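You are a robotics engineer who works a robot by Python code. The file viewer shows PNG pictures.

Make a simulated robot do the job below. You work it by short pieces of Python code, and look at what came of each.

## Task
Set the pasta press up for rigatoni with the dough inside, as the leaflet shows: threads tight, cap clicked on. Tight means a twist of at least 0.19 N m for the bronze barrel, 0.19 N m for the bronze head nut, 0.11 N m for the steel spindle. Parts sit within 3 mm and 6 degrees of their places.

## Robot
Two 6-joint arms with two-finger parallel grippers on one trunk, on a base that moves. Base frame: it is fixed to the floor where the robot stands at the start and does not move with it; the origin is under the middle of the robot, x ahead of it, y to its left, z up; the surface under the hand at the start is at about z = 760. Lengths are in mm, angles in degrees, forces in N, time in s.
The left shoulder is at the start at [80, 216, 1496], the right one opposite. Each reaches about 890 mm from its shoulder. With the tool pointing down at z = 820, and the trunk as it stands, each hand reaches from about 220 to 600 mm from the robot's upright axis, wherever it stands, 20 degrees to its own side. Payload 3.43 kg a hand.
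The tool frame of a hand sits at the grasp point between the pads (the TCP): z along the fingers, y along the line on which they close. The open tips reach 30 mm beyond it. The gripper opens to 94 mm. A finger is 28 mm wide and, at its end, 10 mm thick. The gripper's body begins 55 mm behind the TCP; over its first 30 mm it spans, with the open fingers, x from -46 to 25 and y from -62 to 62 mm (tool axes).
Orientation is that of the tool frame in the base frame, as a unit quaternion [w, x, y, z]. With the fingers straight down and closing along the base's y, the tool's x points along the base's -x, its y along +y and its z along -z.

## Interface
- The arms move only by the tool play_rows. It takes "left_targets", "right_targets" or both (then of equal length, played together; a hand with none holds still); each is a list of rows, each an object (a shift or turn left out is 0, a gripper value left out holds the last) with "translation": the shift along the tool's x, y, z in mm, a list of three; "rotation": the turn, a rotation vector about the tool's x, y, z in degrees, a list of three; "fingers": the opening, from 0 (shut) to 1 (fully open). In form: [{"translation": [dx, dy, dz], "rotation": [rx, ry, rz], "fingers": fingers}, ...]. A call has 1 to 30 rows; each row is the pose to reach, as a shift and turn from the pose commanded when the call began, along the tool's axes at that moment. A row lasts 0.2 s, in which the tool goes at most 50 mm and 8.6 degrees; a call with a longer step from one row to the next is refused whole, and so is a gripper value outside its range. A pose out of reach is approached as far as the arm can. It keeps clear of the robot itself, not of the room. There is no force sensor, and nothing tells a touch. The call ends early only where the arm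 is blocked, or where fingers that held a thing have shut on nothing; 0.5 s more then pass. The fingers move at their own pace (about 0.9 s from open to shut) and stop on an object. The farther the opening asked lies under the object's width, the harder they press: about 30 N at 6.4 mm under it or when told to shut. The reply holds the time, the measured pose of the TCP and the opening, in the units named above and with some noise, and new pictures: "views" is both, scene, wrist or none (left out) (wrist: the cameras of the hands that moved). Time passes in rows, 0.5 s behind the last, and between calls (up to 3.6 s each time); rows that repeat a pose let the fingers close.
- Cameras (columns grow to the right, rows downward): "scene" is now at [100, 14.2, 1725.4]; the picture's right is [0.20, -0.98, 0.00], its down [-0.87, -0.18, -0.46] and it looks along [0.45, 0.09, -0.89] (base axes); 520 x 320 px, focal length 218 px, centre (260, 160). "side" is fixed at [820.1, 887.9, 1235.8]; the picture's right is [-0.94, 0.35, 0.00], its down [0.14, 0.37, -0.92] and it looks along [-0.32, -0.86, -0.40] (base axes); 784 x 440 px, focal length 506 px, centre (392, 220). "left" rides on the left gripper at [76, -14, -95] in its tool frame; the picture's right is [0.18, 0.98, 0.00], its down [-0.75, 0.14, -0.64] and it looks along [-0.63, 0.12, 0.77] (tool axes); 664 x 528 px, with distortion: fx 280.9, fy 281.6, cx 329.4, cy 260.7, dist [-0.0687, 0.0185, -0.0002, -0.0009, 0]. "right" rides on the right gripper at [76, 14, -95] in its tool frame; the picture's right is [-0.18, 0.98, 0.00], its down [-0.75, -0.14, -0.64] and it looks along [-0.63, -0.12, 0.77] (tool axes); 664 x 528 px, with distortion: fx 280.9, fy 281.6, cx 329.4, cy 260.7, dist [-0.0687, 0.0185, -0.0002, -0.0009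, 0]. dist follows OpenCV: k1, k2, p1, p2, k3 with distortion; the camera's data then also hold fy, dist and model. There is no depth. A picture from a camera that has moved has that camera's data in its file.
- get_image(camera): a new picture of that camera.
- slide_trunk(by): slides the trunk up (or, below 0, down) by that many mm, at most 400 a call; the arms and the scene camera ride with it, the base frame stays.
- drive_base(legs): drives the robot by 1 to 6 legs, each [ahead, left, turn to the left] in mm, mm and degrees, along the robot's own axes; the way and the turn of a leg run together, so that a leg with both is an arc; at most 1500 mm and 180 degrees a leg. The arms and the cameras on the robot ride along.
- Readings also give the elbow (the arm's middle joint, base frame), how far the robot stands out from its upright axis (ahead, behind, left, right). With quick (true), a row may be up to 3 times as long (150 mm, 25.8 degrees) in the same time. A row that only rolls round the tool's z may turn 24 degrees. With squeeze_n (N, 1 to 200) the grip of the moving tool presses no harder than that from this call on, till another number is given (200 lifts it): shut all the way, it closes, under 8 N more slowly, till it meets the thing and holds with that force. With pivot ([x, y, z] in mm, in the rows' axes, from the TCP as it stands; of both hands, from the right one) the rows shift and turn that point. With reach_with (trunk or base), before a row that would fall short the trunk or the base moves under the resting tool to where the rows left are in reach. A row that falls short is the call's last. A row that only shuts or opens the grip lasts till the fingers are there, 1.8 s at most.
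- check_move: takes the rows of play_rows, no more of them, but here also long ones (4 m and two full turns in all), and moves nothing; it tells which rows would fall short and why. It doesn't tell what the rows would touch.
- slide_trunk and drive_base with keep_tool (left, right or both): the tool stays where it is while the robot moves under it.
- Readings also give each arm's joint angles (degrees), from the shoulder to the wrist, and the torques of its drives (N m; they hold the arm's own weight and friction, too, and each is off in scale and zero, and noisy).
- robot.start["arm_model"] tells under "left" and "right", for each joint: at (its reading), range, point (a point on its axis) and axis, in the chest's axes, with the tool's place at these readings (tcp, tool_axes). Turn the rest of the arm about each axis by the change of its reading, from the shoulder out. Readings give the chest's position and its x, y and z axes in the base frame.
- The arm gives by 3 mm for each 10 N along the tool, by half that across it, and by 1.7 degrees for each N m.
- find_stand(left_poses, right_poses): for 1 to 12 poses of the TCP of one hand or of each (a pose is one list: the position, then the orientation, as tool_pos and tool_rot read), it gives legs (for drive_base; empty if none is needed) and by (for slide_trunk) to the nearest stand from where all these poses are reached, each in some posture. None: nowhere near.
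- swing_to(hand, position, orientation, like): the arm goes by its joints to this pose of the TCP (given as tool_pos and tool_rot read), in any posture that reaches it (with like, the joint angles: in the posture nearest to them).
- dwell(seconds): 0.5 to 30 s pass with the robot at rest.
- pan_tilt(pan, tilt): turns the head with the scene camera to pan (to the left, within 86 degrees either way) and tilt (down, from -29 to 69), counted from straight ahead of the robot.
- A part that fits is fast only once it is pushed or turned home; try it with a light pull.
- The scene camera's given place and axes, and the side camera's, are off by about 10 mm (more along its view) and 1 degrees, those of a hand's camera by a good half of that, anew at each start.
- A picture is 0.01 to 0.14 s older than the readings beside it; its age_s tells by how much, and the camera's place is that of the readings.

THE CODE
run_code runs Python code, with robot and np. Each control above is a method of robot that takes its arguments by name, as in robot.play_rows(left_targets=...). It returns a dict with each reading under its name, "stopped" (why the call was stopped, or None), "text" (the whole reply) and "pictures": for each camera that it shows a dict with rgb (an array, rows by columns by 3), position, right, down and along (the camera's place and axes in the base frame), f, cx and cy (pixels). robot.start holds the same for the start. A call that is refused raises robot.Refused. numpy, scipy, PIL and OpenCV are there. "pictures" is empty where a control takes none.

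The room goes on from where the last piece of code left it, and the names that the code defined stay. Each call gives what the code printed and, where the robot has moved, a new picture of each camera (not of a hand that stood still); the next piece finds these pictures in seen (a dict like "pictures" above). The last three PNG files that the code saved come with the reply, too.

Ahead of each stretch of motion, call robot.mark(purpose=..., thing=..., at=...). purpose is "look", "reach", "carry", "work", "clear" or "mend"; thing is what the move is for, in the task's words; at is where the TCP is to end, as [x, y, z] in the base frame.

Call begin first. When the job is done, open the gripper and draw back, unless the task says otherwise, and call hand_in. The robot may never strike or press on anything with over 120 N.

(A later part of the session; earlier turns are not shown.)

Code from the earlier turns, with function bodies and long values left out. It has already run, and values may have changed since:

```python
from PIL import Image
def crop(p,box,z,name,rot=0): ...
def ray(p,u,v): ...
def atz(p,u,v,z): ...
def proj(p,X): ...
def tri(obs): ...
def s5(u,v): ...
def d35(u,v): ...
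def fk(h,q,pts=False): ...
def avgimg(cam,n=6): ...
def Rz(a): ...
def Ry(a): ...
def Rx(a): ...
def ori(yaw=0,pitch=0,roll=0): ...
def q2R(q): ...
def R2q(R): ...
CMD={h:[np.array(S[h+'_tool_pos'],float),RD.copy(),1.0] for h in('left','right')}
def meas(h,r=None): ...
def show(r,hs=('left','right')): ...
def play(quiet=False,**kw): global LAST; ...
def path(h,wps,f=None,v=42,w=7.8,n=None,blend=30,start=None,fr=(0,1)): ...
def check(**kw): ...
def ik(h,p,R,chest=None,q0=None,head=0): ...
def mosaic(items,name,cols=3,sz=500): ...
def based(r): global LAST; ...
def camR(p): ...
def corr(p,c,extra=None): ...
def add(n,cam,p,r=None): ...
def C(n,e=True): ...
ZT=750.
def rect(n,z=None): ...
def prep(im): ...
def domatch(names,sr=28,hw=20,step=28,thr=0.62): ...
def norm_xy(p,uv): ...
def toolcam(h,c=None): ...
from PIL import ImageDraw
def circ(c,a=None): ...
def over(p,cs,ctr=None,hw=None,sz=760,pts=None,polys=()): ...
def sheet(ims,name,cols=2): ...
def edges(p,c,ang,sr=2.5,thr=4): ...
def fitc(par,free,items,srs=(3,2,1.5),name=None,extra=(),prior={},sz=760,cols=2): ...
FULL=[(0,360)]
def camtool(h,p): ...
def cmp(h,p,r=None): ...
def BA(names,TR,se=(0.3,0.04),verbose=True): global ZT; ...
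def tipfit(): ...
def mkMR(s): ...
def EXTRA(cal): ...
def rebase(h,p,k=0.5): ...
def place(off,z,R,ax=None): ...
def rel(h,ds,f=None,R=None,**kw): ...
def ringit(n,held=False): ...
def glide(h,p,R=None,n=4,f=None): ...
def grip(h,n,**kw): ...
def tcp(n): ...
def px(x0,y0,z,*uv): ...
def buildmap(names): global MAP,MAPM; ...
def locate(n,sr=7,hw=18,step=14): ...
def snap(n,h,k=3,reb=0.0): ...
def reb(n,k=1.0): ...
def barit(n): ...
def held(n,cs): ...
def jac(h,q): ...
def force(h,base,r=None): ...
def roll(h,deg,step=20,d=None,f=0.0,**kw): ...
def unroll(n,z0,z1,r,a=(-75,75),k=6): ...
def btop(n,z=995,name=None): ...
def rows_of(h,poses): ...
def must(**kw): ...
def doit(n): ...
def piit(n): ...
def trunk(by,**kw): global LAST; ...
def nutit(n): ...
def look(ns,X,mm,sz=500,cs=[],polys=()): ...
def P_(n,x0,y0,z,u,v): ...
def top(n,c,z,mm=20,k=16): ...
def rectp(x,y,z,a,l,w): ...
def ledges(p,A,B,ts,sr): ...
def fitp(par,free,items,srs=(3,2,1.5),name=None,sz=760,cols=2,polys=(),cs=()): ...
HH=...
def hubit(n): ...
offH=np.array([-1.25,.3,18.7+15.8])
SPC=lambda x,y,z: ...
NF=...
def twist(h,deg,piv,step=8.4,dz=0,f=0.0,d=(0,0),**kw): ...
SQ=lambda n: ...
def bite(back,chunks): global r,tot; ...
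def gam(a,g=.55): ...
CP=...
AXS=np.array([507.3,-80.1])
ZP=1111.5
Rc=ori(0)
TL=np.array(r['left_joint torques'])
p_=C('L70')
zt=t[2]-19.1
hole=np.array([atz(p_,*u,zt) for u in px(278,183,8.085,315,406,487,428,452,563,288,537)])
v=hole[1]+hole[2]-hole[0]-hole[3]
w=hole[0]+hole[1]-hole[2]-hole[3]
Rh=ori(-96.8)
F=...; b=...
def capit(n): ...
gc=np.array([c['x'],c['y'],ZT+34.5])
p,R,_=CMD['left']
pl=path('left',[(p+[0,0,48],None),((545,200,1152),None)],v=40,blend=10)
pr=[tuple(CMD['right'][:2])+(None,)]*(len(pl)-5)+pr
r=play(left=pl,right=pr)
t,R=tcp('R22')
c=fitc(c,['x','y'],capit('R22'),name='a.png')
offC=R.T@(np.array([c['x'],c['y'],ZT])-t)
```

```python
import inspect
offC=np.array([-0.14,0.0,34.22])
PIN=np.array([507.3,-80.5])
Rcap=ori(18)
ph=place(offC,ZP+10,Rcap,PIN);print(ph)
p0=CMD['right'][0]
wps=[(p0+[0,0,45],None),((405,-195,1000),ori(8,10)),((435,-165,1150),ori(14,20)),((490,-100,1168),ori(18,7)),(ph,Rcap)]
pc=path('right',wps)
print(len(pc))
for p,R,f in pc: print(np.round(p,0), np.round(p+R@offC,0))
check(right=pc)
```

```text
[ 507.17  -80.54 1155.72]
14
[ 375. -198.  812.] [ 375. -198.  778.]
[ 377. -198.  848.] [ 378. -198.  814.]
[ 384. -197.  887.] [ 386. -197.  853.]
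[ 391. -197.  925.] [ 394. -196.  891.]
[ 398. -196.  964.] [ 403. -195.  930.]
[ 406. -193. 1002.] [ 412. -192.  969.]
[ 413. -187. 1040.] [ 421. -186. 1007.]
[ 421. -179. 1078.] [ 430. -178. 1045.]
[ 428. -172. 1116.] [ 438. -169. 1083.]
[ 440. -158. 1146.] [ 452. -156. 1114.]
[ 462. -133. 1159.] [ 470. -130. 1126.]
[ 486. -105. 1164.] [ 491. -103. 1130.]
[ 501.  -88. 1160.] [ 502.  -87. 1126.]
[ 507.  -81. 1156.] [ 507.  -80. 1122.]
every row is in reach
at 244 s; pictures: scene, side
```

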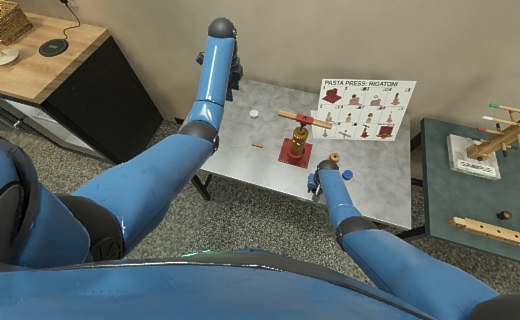

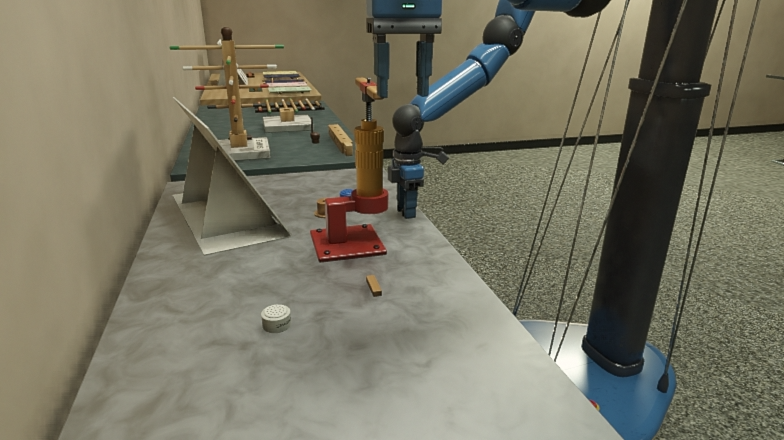

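```python
robot.mark(purpose='reach',thing='cap',at=[float(v) for v in CMD['right'][0]])
r=grip('right',200)
snap('R23','right')
t,R=tcp('R23')
q=fitc(CP,['x','y','z'],capit('R23'),name='a.png')
print(R.T@(np.array([q['x'],q['y'],q['z']-19.0])-t))
```

```text
t 244.9 stopped: None chest [-122.3, -52.0, 1506.6]
right [ 373.5 -198.7  792.6] err [-1.29 -0.26 -2.03] rot err [-0.11 -0.23 -0.11] w 22.9 
  q [-8.8, 19.5, 0.0, 42.9, -0.1, -62.2, 9.6] tq [-0.96, 13.18, 0.59, 6.09, -0.08, 0.03, -0.12]
R23 located 131 e [ 0.37 -1.43  2.46  0.03  0.06  0.09] res 0.08
true tcp [ 375.2  -198.6   793.99] -cmd [ 0.41 -0.15 -0.63] [-0.02 -0.09 -0.1 ]
{'x': 372.49, 'y': -197.91, 'z': 783.18} [(108, 0.63), (54, 0.34), (50, 0.22)]
[ 2.77  0.69 29.81]
at 245 s; pictures: scene, right, side, a.png
```

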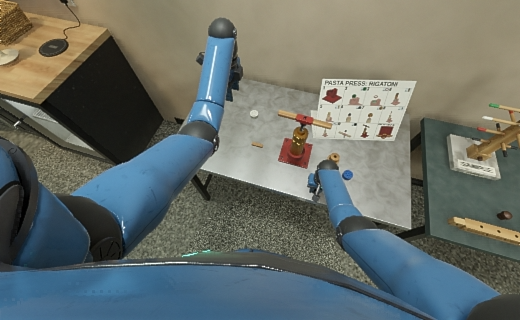

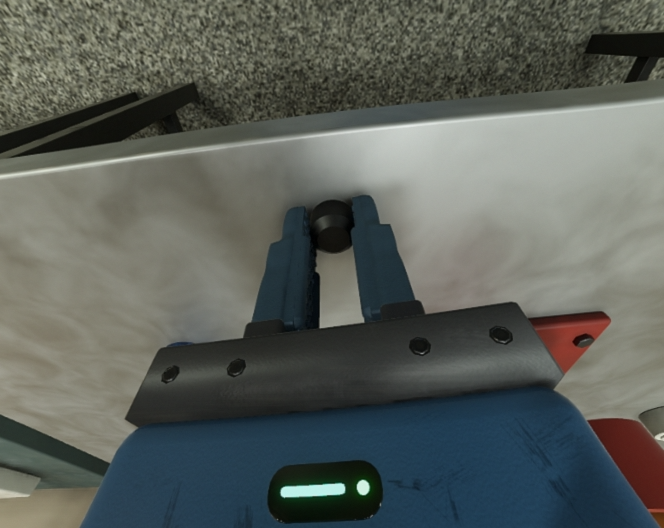

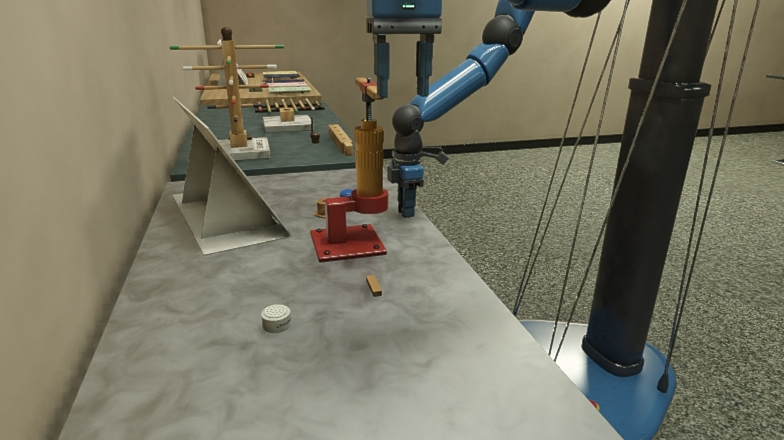

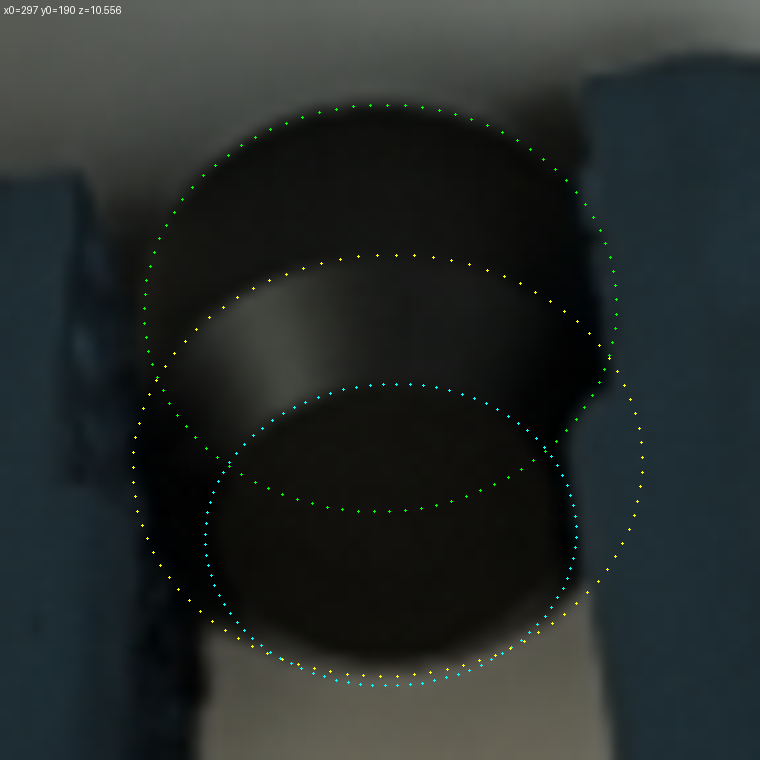

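```python
q=fitc(CP,['x','y'],[('R23','x,y,z-5,R',[(-50,50),(150,210)]),('R23','x,y,z-18.8,R',[(-55,55)])],name='a.png')
offC=R.T@(np.array([q['x'],q['y'],q['z']-19.0])-t);print(offC, 'axis in tool',R.T@[0,0,-1])
ph=place(offC,ZP+10,Rcap,PIN);print(ph)
p0=CMD['right'][0]
wps=[(p0+[0,0,45],None),((402,-195,1000),ori(8,10)),((432,-165,1150),ori(14,21)),((490,-100,1168),ori(18,7)),(ph,Rcap)]
pc=path('right',wps);must(right=pc)
robot.mark(purpose='carry',thing='cap',at=[float(v) for v in ph])
r=play(right=pc)
snap('R24','right');add('S22','side',avgimg('side',8))
sheet([gam(a) if False else a for a in look(['R24','S22'],np.r_[PIN,ZP+5],28,700,held('R24',[tuple(offC)+(11.8,),tuple(offC-[0,0,14])+(11.8,)])+[(PIN[0],PIN[1],ZP,3.15),(PIN[0],PIN[1],1101,3.15)])],'b.png')
```

```text
{'x': 374.77, 'y': -198.36} [(50, 0.2), (37, 0.68)]
[ 0.48  0.25 33.75] axis in tool [0. 0. 1.]
[ 507.84  -80.59 1155.25]
every row is in reach
t 248.1 stopped: None chest [-122.3, -52.0, 1506.6]
right [ 508.   -82.1 1153. ] err [ 0.16 -1.51 -2.25] rot err [ 0.   -0.    0.06] w 22.9 
  q [-18.1, 42.7, 0.0, 71.0, 0.0, -113.7, 0.7] tq [-0.75, 20.06, 0.92, 7.33, 0.01, 0.1, -0.02]
R24 located 818 e [ 0.11 -1.53  0.34  0.02  0.1  -0.  ] res 0.07
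true tcp [ 507.29  -81.69 1154.57] -cmd [-0.55 -1.1  -0.69] [0.04 0.13 0.  ]
at 248 s; pictures: scene, right, side, a.png, b.png
```

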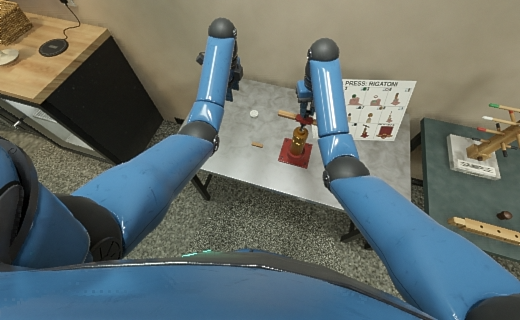

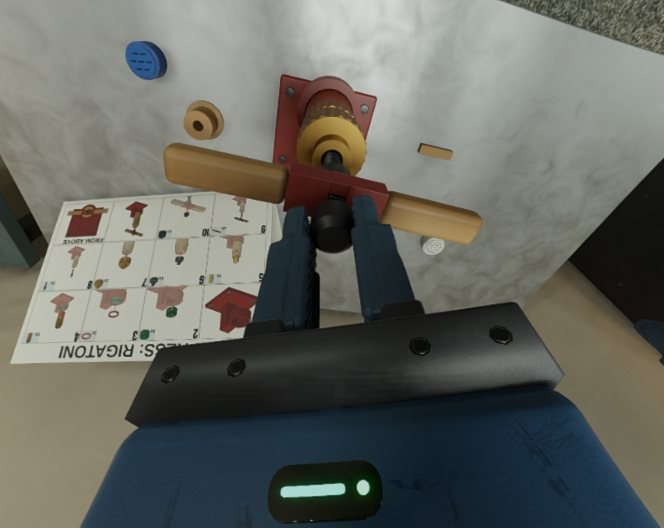

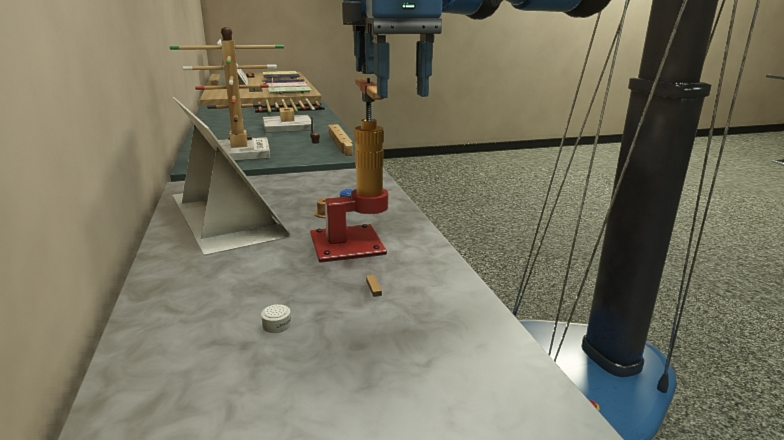

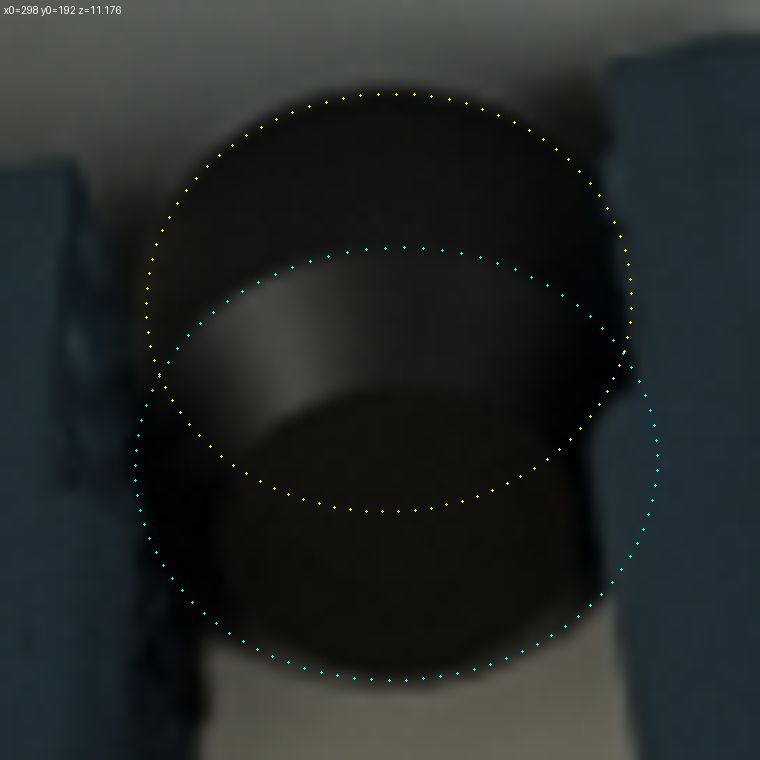

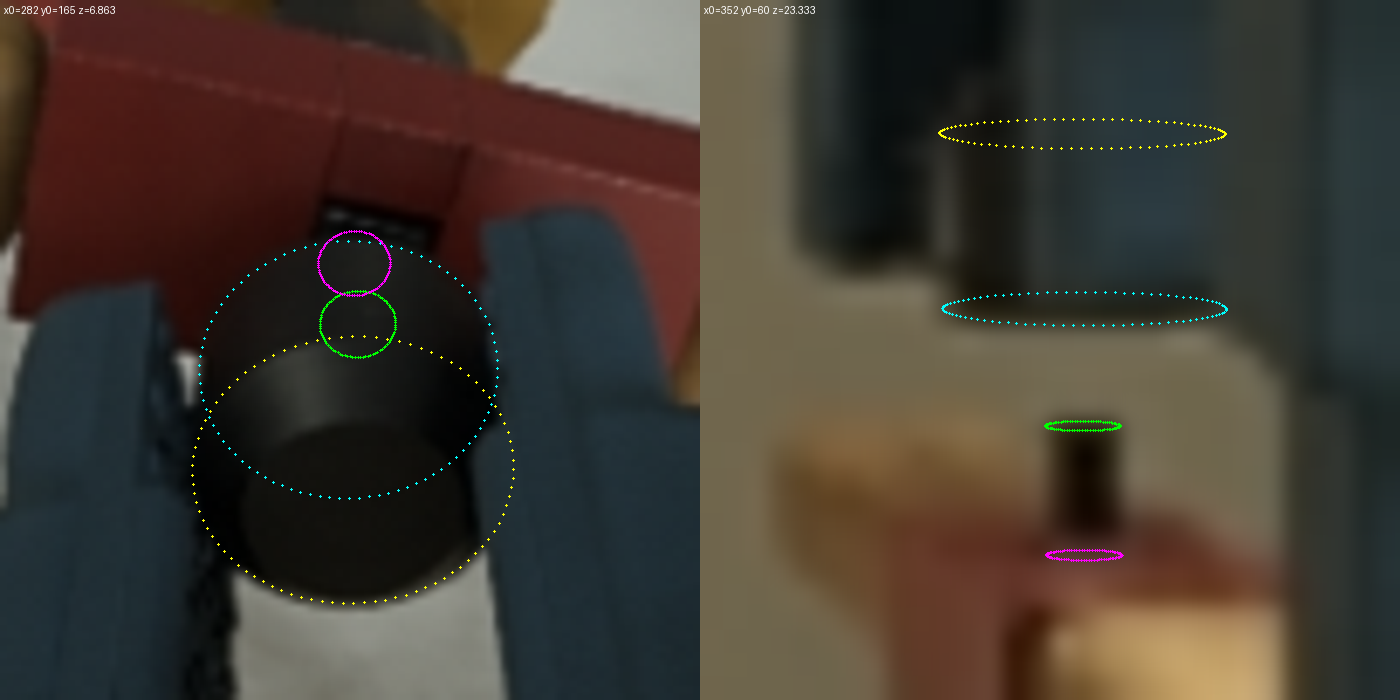

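```python
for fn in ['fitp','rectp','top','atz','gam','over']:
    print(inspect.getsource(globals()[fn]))
print(HH,NF)
p=C('R24')
z=6.863
for nm,u in dict(holeL=(325,199),holeR=(447,223),seamL=(347,116),seamR=(471,143),hubL=(48,47),hubLfar=(12,317)).items():
    uu=np.array([282+u[0]/z-0.5,165+u[1]/z-0.5]);print(nm,atz(p,uu,1101))
```

```text
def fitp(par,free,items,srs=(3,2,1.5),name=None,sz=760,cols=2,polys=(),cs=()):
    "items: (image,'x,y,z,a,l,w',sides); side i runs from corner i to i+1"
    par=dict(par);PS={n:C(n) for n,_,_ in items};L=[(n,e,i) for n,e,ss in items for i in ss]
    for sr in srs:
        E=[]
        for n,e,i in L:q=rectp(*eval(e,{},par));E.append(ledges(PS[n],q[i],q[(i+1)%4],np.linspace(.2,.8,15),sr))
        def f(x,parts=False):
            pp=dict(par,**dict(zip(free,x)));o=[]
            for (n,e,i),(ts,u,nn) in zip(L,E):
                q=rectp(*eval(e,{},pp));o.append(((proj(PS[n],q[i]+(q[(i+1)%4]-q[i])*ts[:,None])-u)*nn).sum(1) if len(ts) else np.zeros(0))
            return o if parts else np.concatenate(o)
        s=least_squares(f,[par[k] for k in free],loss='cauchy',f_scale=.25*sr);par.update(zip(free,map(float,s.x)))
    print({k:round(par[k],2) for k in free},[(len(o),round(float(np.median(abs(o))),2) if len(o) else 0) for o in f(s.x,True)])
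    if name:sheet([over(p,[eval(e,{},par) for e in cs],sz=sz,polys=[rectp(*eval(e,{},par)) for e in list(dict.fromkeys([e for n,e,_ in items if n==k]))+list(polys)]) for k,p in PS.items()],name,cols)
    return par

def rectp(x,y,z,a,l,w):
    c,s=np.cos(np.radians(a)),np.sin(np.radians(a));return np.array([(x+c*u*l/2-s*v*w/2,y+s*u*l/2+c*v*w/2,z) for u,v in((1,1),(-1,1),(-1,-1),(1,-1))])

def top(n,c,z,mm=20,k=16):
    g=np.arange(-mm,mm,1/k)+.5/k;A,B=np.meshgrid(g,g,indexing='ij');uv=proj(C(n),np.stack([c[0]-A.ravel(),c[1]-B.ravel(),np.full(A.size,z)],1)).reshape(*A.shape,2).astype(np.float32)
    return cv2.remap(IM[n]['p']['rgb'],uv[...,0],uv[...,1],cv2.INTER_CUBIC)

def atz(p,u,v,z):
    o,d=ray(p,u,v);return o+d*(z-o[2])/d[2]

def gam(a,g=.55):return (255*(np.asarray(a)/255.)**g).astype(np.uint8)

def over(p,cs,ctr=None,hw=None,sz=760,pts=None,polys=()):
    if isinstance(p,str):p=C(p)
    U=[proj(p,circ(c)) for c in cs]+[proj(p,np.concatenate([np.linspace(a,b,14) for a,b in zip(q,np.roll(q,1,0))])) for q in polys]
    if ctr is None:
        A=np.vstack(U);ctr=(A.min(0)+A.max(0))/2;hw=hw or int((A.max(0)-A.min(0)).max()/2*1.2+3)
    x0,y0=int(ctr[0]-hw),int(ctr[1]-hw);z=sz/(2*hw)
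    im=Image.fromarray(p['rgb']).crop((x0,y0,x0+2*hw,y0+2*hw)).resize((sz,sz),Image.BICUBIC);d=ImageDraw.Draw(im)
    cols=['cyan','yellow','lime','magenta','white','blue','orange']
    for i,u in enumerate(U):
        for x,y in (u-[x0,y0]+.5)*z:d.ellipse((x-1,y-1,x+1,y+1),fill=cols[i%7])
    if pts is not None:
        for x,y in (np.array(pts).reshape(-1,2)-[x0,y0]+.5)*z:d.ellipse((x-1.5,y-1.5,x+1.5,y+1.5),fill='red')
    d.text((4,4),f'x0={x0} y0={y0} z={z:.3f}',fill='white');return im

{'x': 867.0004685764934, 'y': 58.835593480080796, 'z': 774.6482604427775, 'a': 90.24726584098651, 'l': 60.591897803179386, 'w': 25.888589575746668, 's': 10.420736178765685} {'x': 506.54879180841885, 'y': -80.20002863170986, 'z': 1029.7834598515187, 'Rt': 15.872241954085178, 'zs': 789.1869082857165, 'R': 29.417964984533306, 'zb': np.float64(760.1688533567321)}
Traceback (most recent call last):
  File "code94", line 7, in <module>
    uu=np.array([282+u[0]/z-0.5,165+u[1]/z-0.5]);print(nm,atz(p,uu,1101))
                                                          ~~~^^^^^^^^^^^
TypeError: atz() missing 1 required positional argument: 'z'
at 248 s; pictures: none, as the robot has not moved
```

```python
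for nm,u in dict(holeL=(325,199),holeR=(447,223),seamL=(347,116),seamR=(471,143),hubL=(48,47),hubLfar=(12,317)).items():
    uu=np.array([282+u[0]/z-0.5,165+u[1]/z-0.5]);print(nm,atz(p,*uu,1101))
a=Image.fromarray(gam(top('R24',PIN,1101,mm=40,k=12)))
d=ImageDraw.Draw(a)
for k in range(-40,41,10):
    d.line((480+k*12,0,480+k*12,960),fill=(0,255,255) if k==0 else (90,90,90));d.line((0,480+k*12,960,480+k*12),fill=(0,255,255) if k==0 else (90,90,90))
a.save('a.png')
pg=dict(p,rgb=gam(p['rgb']))
over(pg,[(NF['x'],NF['y'],NF['z'],NF['Rt'])],proj(p,np.r_[PIN,1085])[0],70,980,polys=[rectp(*PIN,1101,84,60,26),rectp(*PIN,1085,84,60,26),rectp(*PIN,1101,84,10.4,10.4)]).save('b.png')
```

```text
holeL [ 501.47  -83.85 1101.  ]
holeR [ 502.43  -73.11 1101.  ]
seamL [ 493.77  -82.98 1101.  ]
seamR [ 494.88  -72.32 1101.  ]
hubL [ 490.75 -107.85 1101.  ]
hubLfar [ 516.09 -110.06 1101.  ]
at 248 s; pictures: a.png, b.png
```

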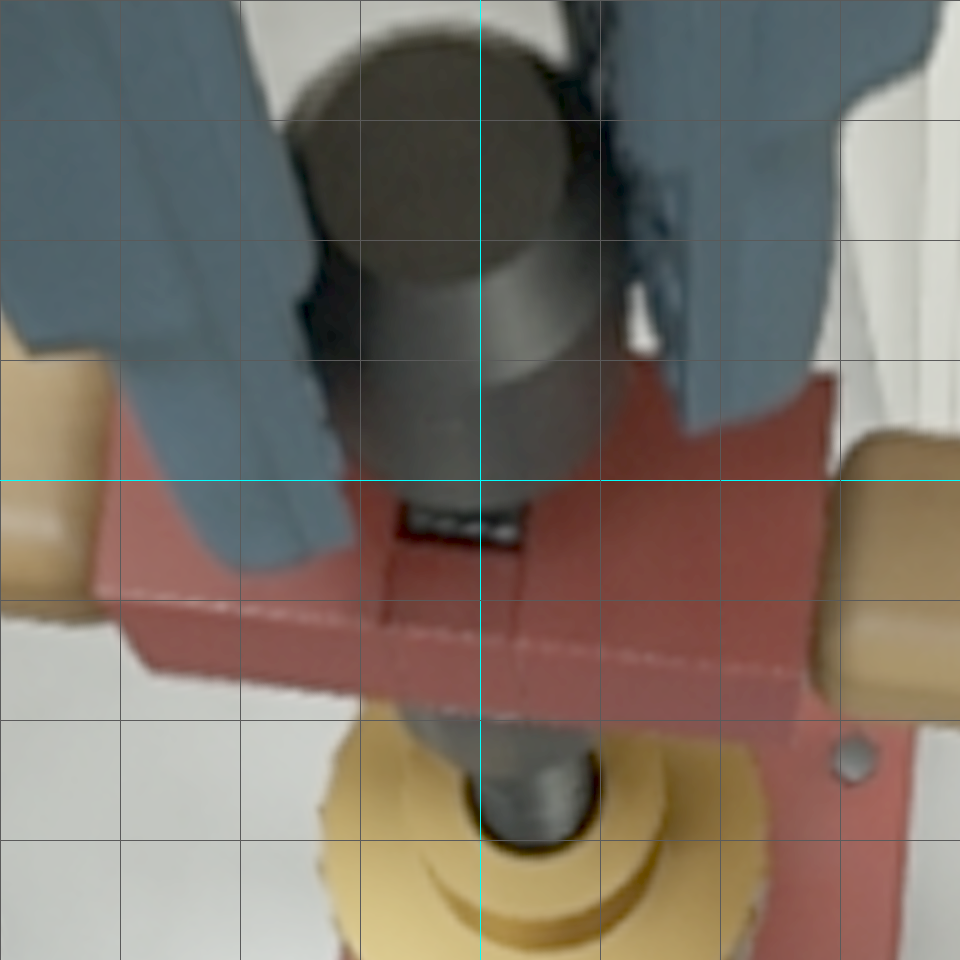

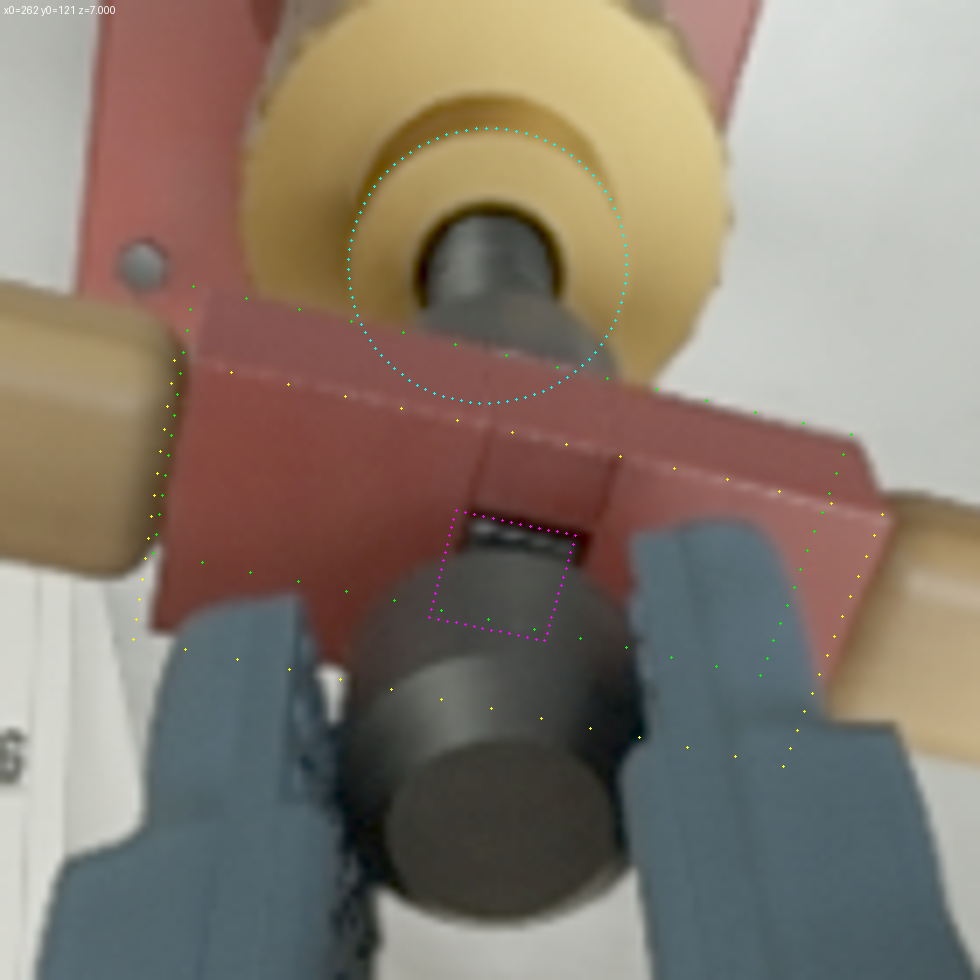

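```python
tqC=np.array(r['right_joint torques'])
robot.mark(purpose='carry',thing='cap',at=[float(v) for v in CMD['right'][0]+[.2,2.1,-12.3]])
r=rel('right',[(.2,2.1,-3),(.2,2.1,-7),(.2,2.1,-10),(.2,2.1,-12.3)])
print(force('right',tqC))
snap('R25','right');add('S23','side',avgimg('side',8))
def capview(n,s,fn='b.png'):
    cs=held(n,[tuple(offC)+(11.8,),tuple(offC-[0,0,14])+(11.8,),tuple(offC-[0,0,19])+(8.35,)])
    p=C(n);pg=dict(p,rgb=gam(p['rgb']))
    a=over(pg,cs,proj(p,np.r_[PIN,1105])[0],60,700,polys=[rectp(506.8,-79.05,1101,84.5,60,26)])
    p=C(s);pg=dict(p,rgb=gam(p['rgb']))
    b=over(pg,cs,proj(p,np.r_[PIN,1108])[0],18,700,polys=[rectp(506.8,-79.05,1101,84.5,60,26)])
    sheet([a,b],fn);print('cap bottom',np.round(cs[0],2))
capview('R25','S23')
```

```text
t 249.3 stopped: None chest [-121.7, -51.8, 1506.6]
right [ 507.7  -79.9 1140.7] err [-0.34 -1.41 -2.25] rot err [ 0.15 -0.21 -0.05] w 22.9 
  q [-18.2, 41.9, 0.0, 70.2, 0.1, -111.9, 0.9] tq [-0.67, 20.28, -0.11, 7.17, 0.02, -0.17, -0.14]
[ 1.13  0.65 -0.65 -0.12]
R25 located 789 e [ 0.59 -0.35  0.07 -0.03 -0.    0.01] res 0.08
true tcp [ 506.89  -79.96 1141.58] -cmd [-1.14 -1.48 -1.38] [ 0.12 -0.06  0.01]
cap bottom [ 506.39  -79.8  1107.82   11.8 ]
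at 249 s; pictures: scene, right, side, b.png
```

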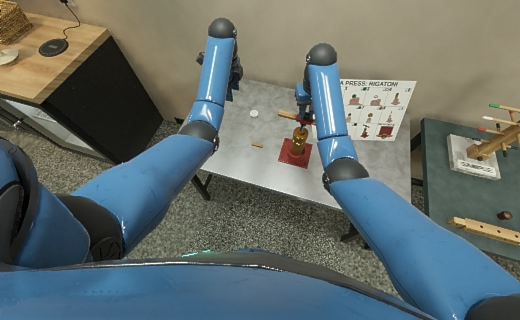

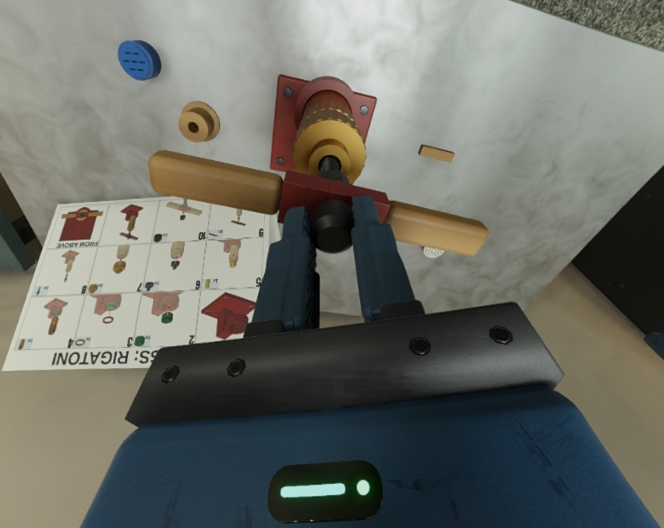

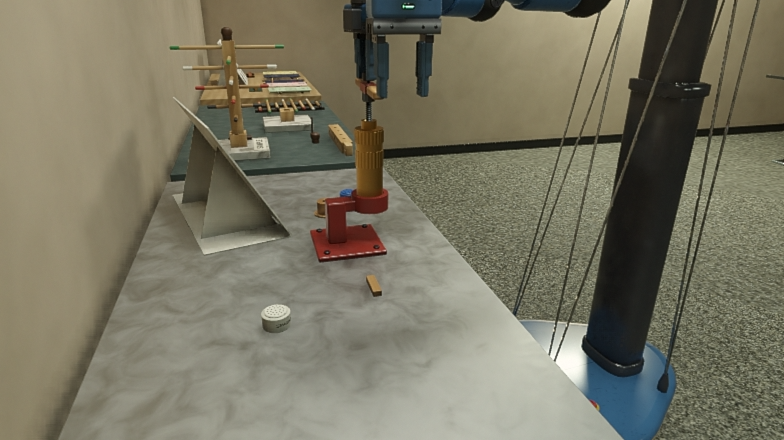

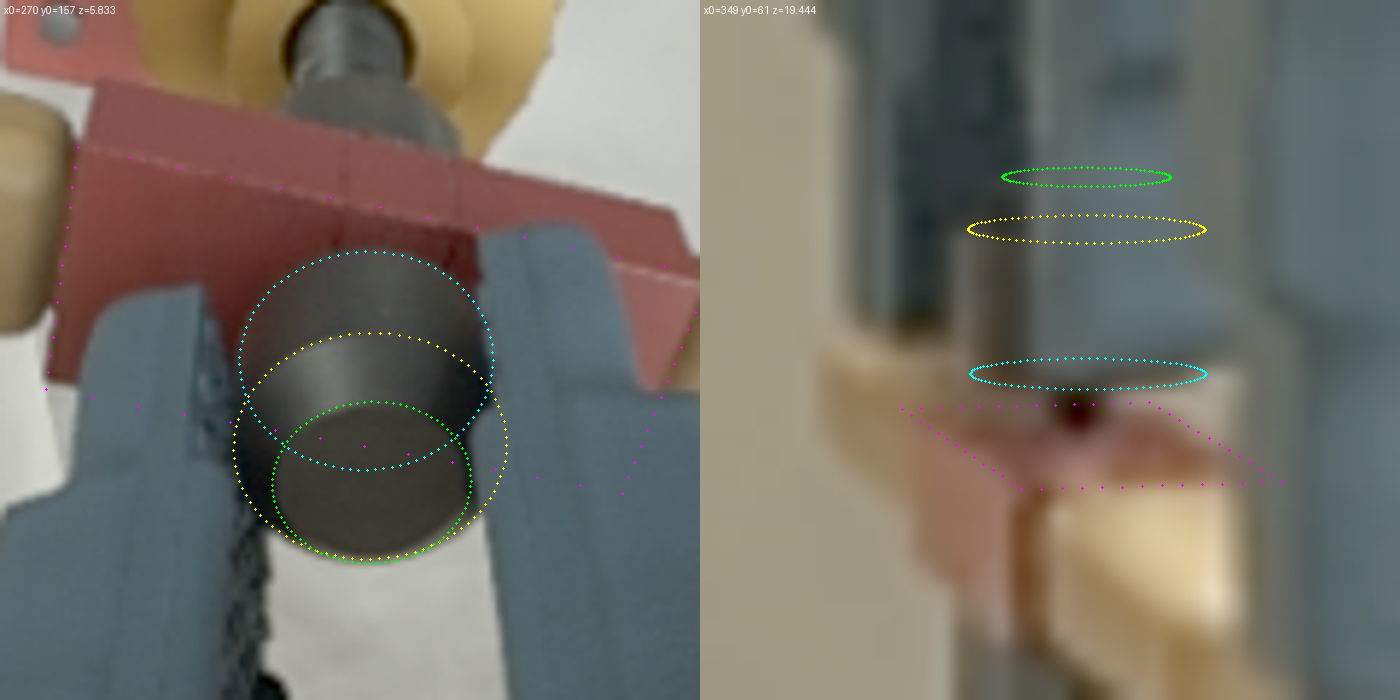

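```python
robot.mark(purpose='work',thing='cap',at=[float(v) for v in CMD['right'][0]+[.4,.2,-10]])
r=rel('right',[(.4,.2,-3),(.4,.2,-6),(.4,.2,-8.2),(.4,.2,-10)])
print(force('right',tqC))
snap('R26','right');add('S24','side',avgimg('side',8));capview('R26','S24')
```

```text
t 250.1 stopped: None chest [-123.0, -51.2, 1507.5]
right [ 508.2  -79.4 1138.2] err [-0.24 -1.11  5.25] rot err [ 0.18 -0.43  0.06] w 22.9 
  q [-18.3, 41.7, 0.0, 69.5, 0.0, -110.8, 0.9] tq [-1.25, 15.58, 0.52, 4.51, 0.09, 0.05, -0.15]
[ 0.26 -0.35  8.25 -0.13]
R26 located 782 e [ 0.07 -0.61 -0.03  0.07  0.05  0.  ] res 0.07
true tcp [ 506.98  -79.38 1137.39] -cmd [-1.45 -1.09  4.44] [ 0.16 -0.36 -0.  ]
cap bottom [ 506.66  -79.2  1103.63   11.8 ]
at 250 s; pictures: scene, right, side, b.png
```

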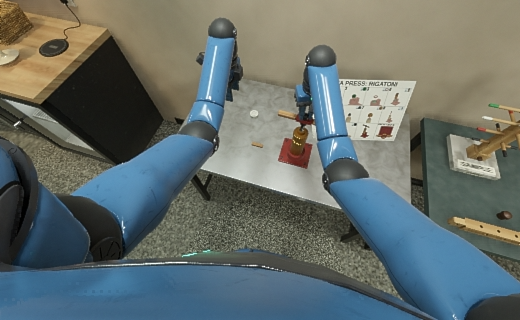

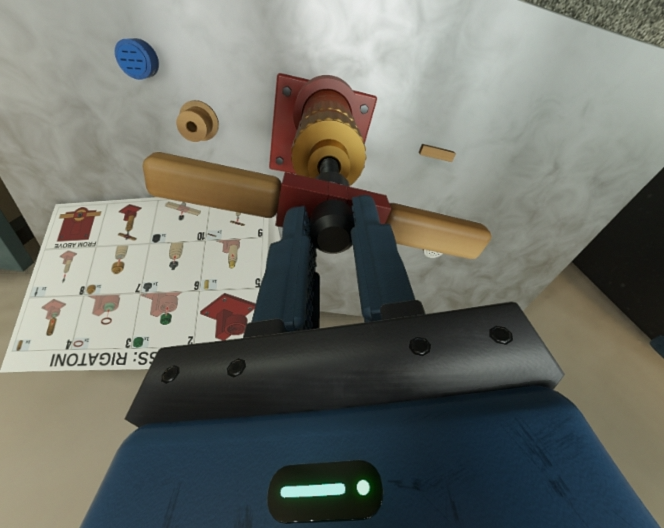

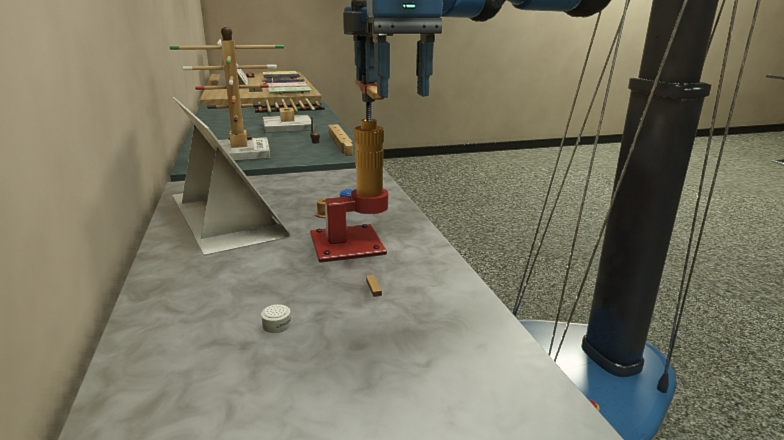

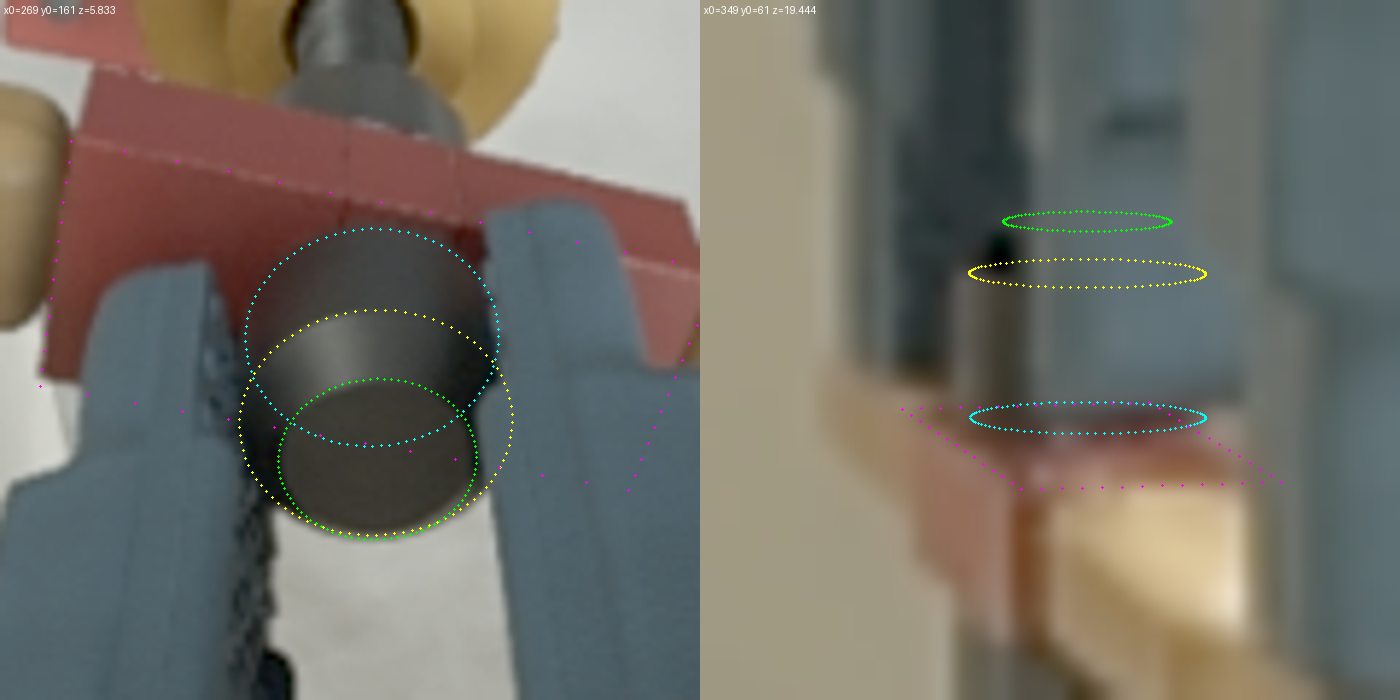

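```python
robot.mark(purpose='work',thing='cap',at=[507.,-79.4,1134.8])
r=rel('right',[(0,0,-2.5),(0,0,-5),(0,0,-7.5)])
print(force('right',tqC))
snap('R27','right');add('S25','side',avgimg('side',8));capview('R27','S25')
```

```text
t 250.9 stopped: None chest [-125.3, -52.5, 1508.3]
right [ 507.1  -79.3 1136.4] err [-1.34 -1.01 10.95] rot err [-0.12 -0.71 -0.05] w 22.9 
  q [-18.3, 41.9, 0.0, 68.8, -0.2, -110.2, 0.9] tq [-2.84, 9.33, 0.76, 1.6, 0.69, -0.1, -0.12]
[ 1.82 -2.94 17.98 -0.1 ]
R27 located 783 e [ 0.56 -0.97  0.67  0.03  0.08  0.01] res 0.07
true tcp [ 507.15  -79.68 1136.4 ] -cmd [-1.29 -1.39 10.95] [-0.   -0.47 -0.06]
cap bottom [ 506.89  -79.59 1102.64   11.8 ]
at 251 s; pictures: scene, side, b.png
```

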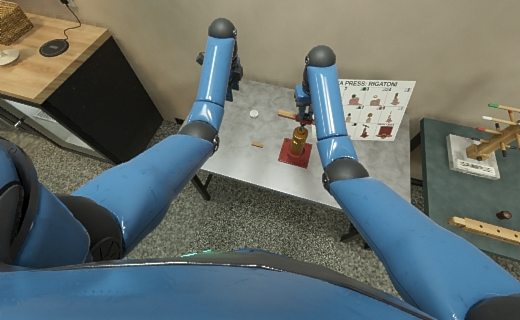

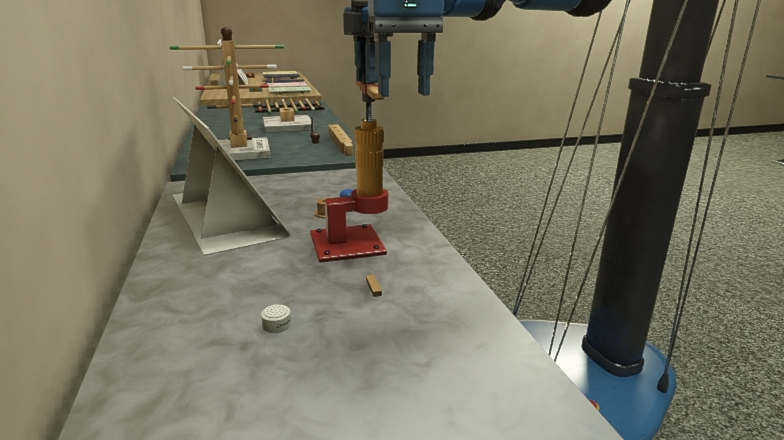

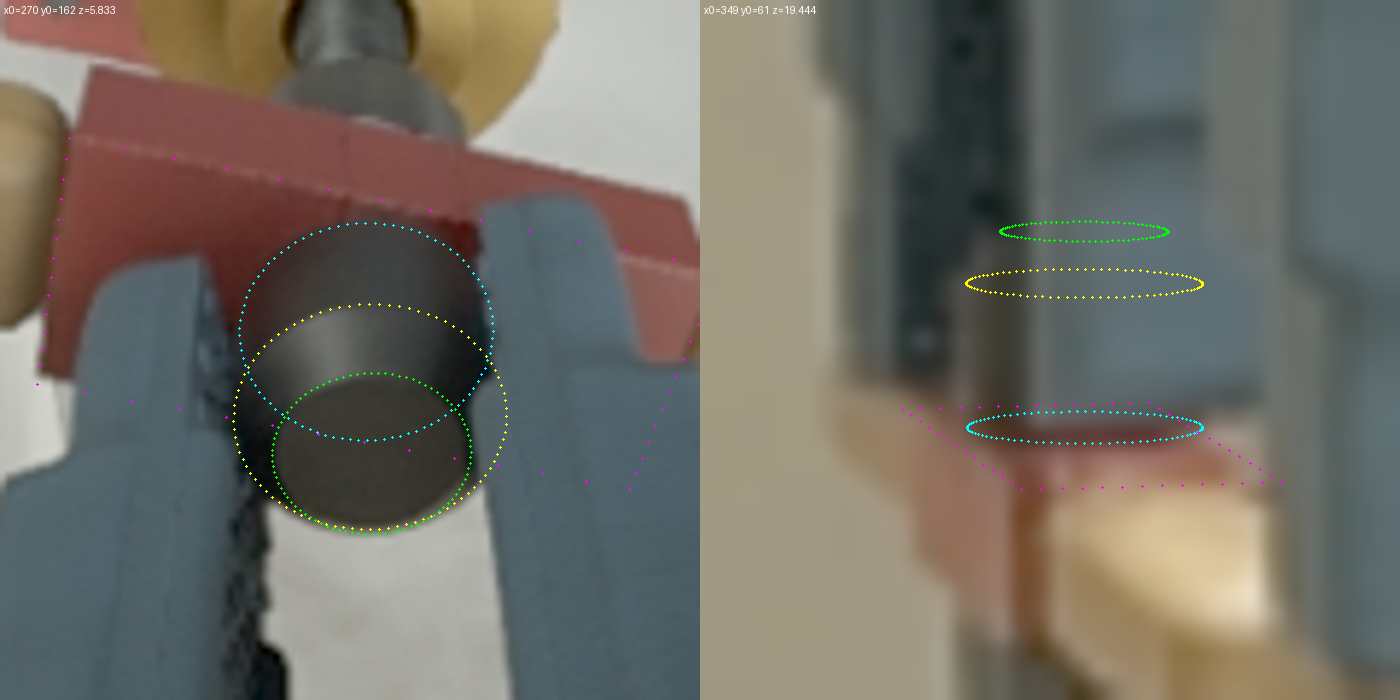

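```python
r=rel('right',[(0,.2,-2.5),(0,.4,-5),(0,.5,-7.5)])
print(force('right',tqC))
snap('R28','right');add('S26','side',avgimg('side',8));capview('R28','S26')
```

```text
t 251.7 stopped: None chest [-126.7, -52.5, 1506.8]
right [ 508.2  -79.7 1133.1] err [-0.24 -1.91 15.15] rot err [ 0.05 -1.04 -0.05] w 23.3 
  q [-18.3, 41.7, 0.0, 68.5, -0.2, -109.5, 0.9] tq [-3.0, 4.67, 0.7, -1.37, 0.65, 0.33, -0.09]
[-0.35 -3.72 27.84 -0.07]
R28 located 761 e [-0.78 -0.62  0.09  0.02  0.16 -0.06] res 0.08
true tcp [ 507.18  -79.75 1133.12] -cmd [-1.26 -1.97 15.17] [ 0.12 -0.82 -0.  ]
cap bottom [ 507.12  -79.59 1099.36   11.8 ]
at 252 s; pictures: scene, right, side, b.png
```

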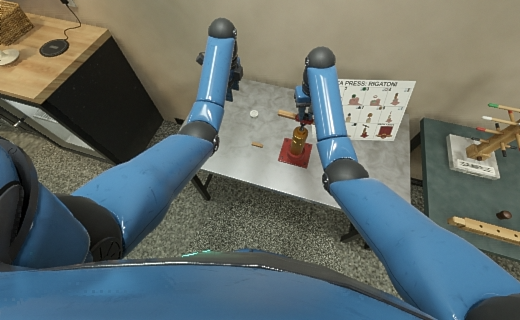

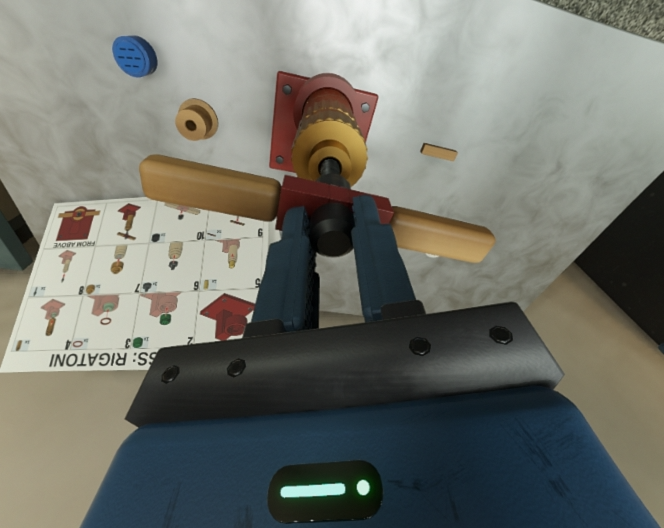

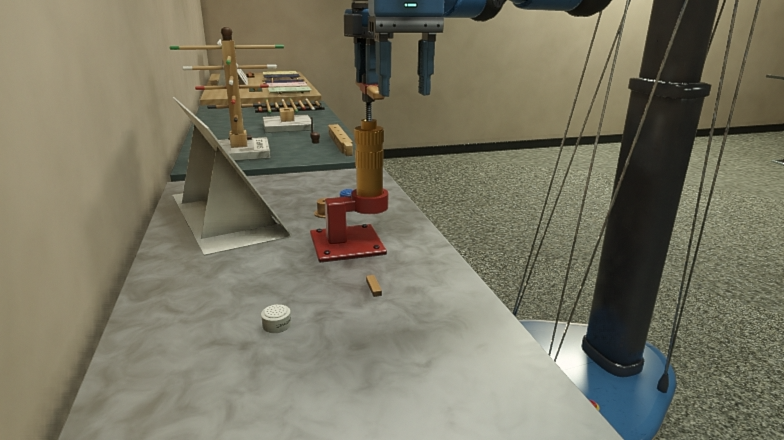

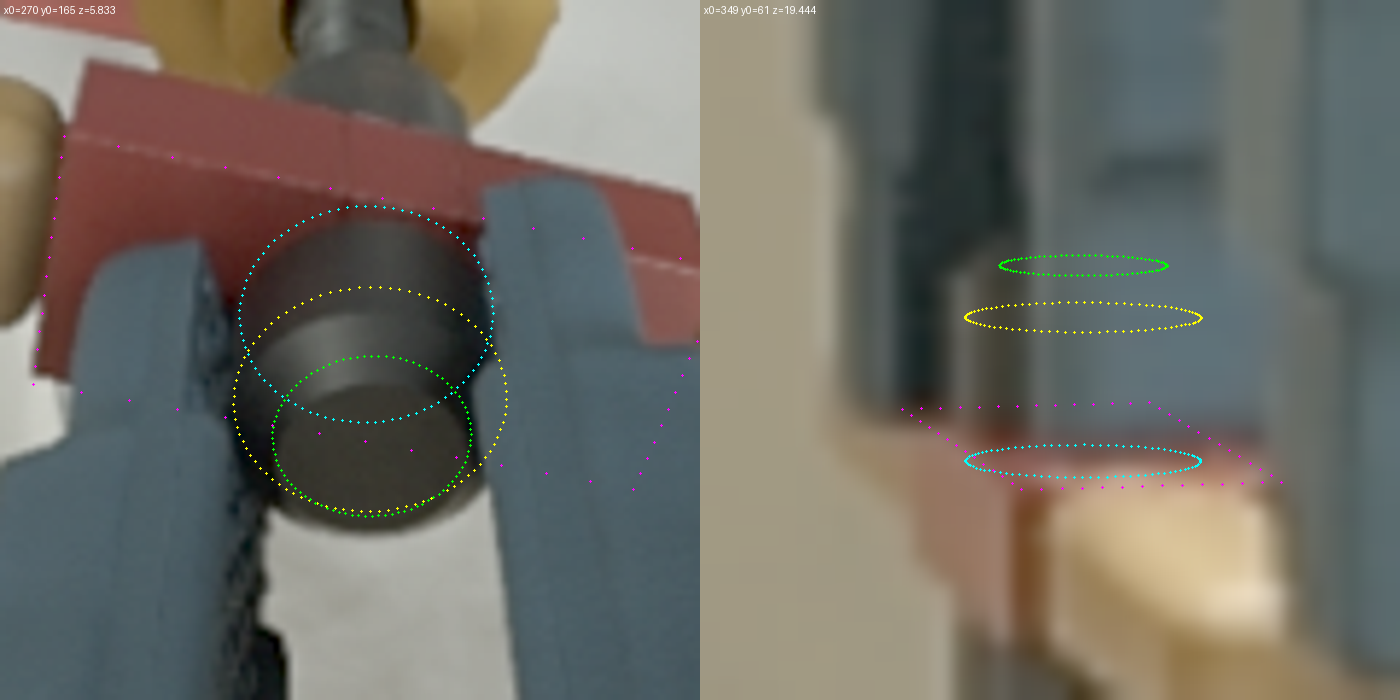

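```python
def capz(n,z0):
    it=[(n,'x,y,z,rt',[(-60,60),(140,220)]),(n,'x,y,z-5,R',[(-45,45)])]
    p=C(n);p=dict(p,rgb=gam(p['rgb']))
    return fitc(dict(CP,x=506.9,y=-79.3,z=z0),['z','y'],[(p,e,g) for _,e,g in it],srs=(2,1.5,1.2))
for n,z0 in (('R25',1126.8),('R26',1122.6),('R27',1121.6),('R28',1121.6)):capz(n,z0)
z0=CMD['right'][0][2];print(z0)
robot.mark(purpose='work',thing='cap',at=[507.,-79.4,1135.])
r=rel('right',[(0,-.3,1124-z0),(0,-.5,1131-z0),(0,-.5,1135-z0),(0,-.5,1137.3-z0)])
print(force('right',tqC))
snap('R29','right');add('S27','side',avgimg('side',8));capview('R29','S27');_=capz('R29',1122.)
```

```text
{'z': 1126.44, 'y': -79.89} [(63, 0.27), (22, 0.23)]
{'z': 1122.41, 'y': -79.28} [(64, 0.3), (26, 0.18)]
{'z': 1121.85, 'y': -79.69} [(62, 0.23), (27, 0.14)]
{'z': 1122.19, 'y': -79.69} [(46, 0.15), (26, 0.14)]
1117.951048271191
t 253.0 stopped: None chest [-123.2, -52.0, 1506.9]
right [ 507.3  -79.  1136.2] err [-1.14 -0.71 -1.1 ] rot err [ 0.04 -0.23 -0.05] w 23.0 
  q [-18.3, 41.7, 0.0, 69.6, 0.0, -111.1, 0.9] tq [-1.49, 20.72, 0.56, 7.05, 0.23, -0.13, -0.08]
[ 1.34 -0.72 -0.79 -0.06]
R29 located 776 e [ 0.01 -0.12  0.31  0.06  0.04  0.05] res 0.07
true tcp [ 507.28  -79.23 1137.14] -cmd [-1.16 -0.94 -0.16] [ 0.11 -0.16  0.03]
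cap bottom [ 506.83  -79.08 1103.39   11.8 ]
{'z': 1126.66, 'y': -81.48} [(19, 0.41), (13, 0.36)]
at 253 s; pictures: scene, right, left, side, b.png
```

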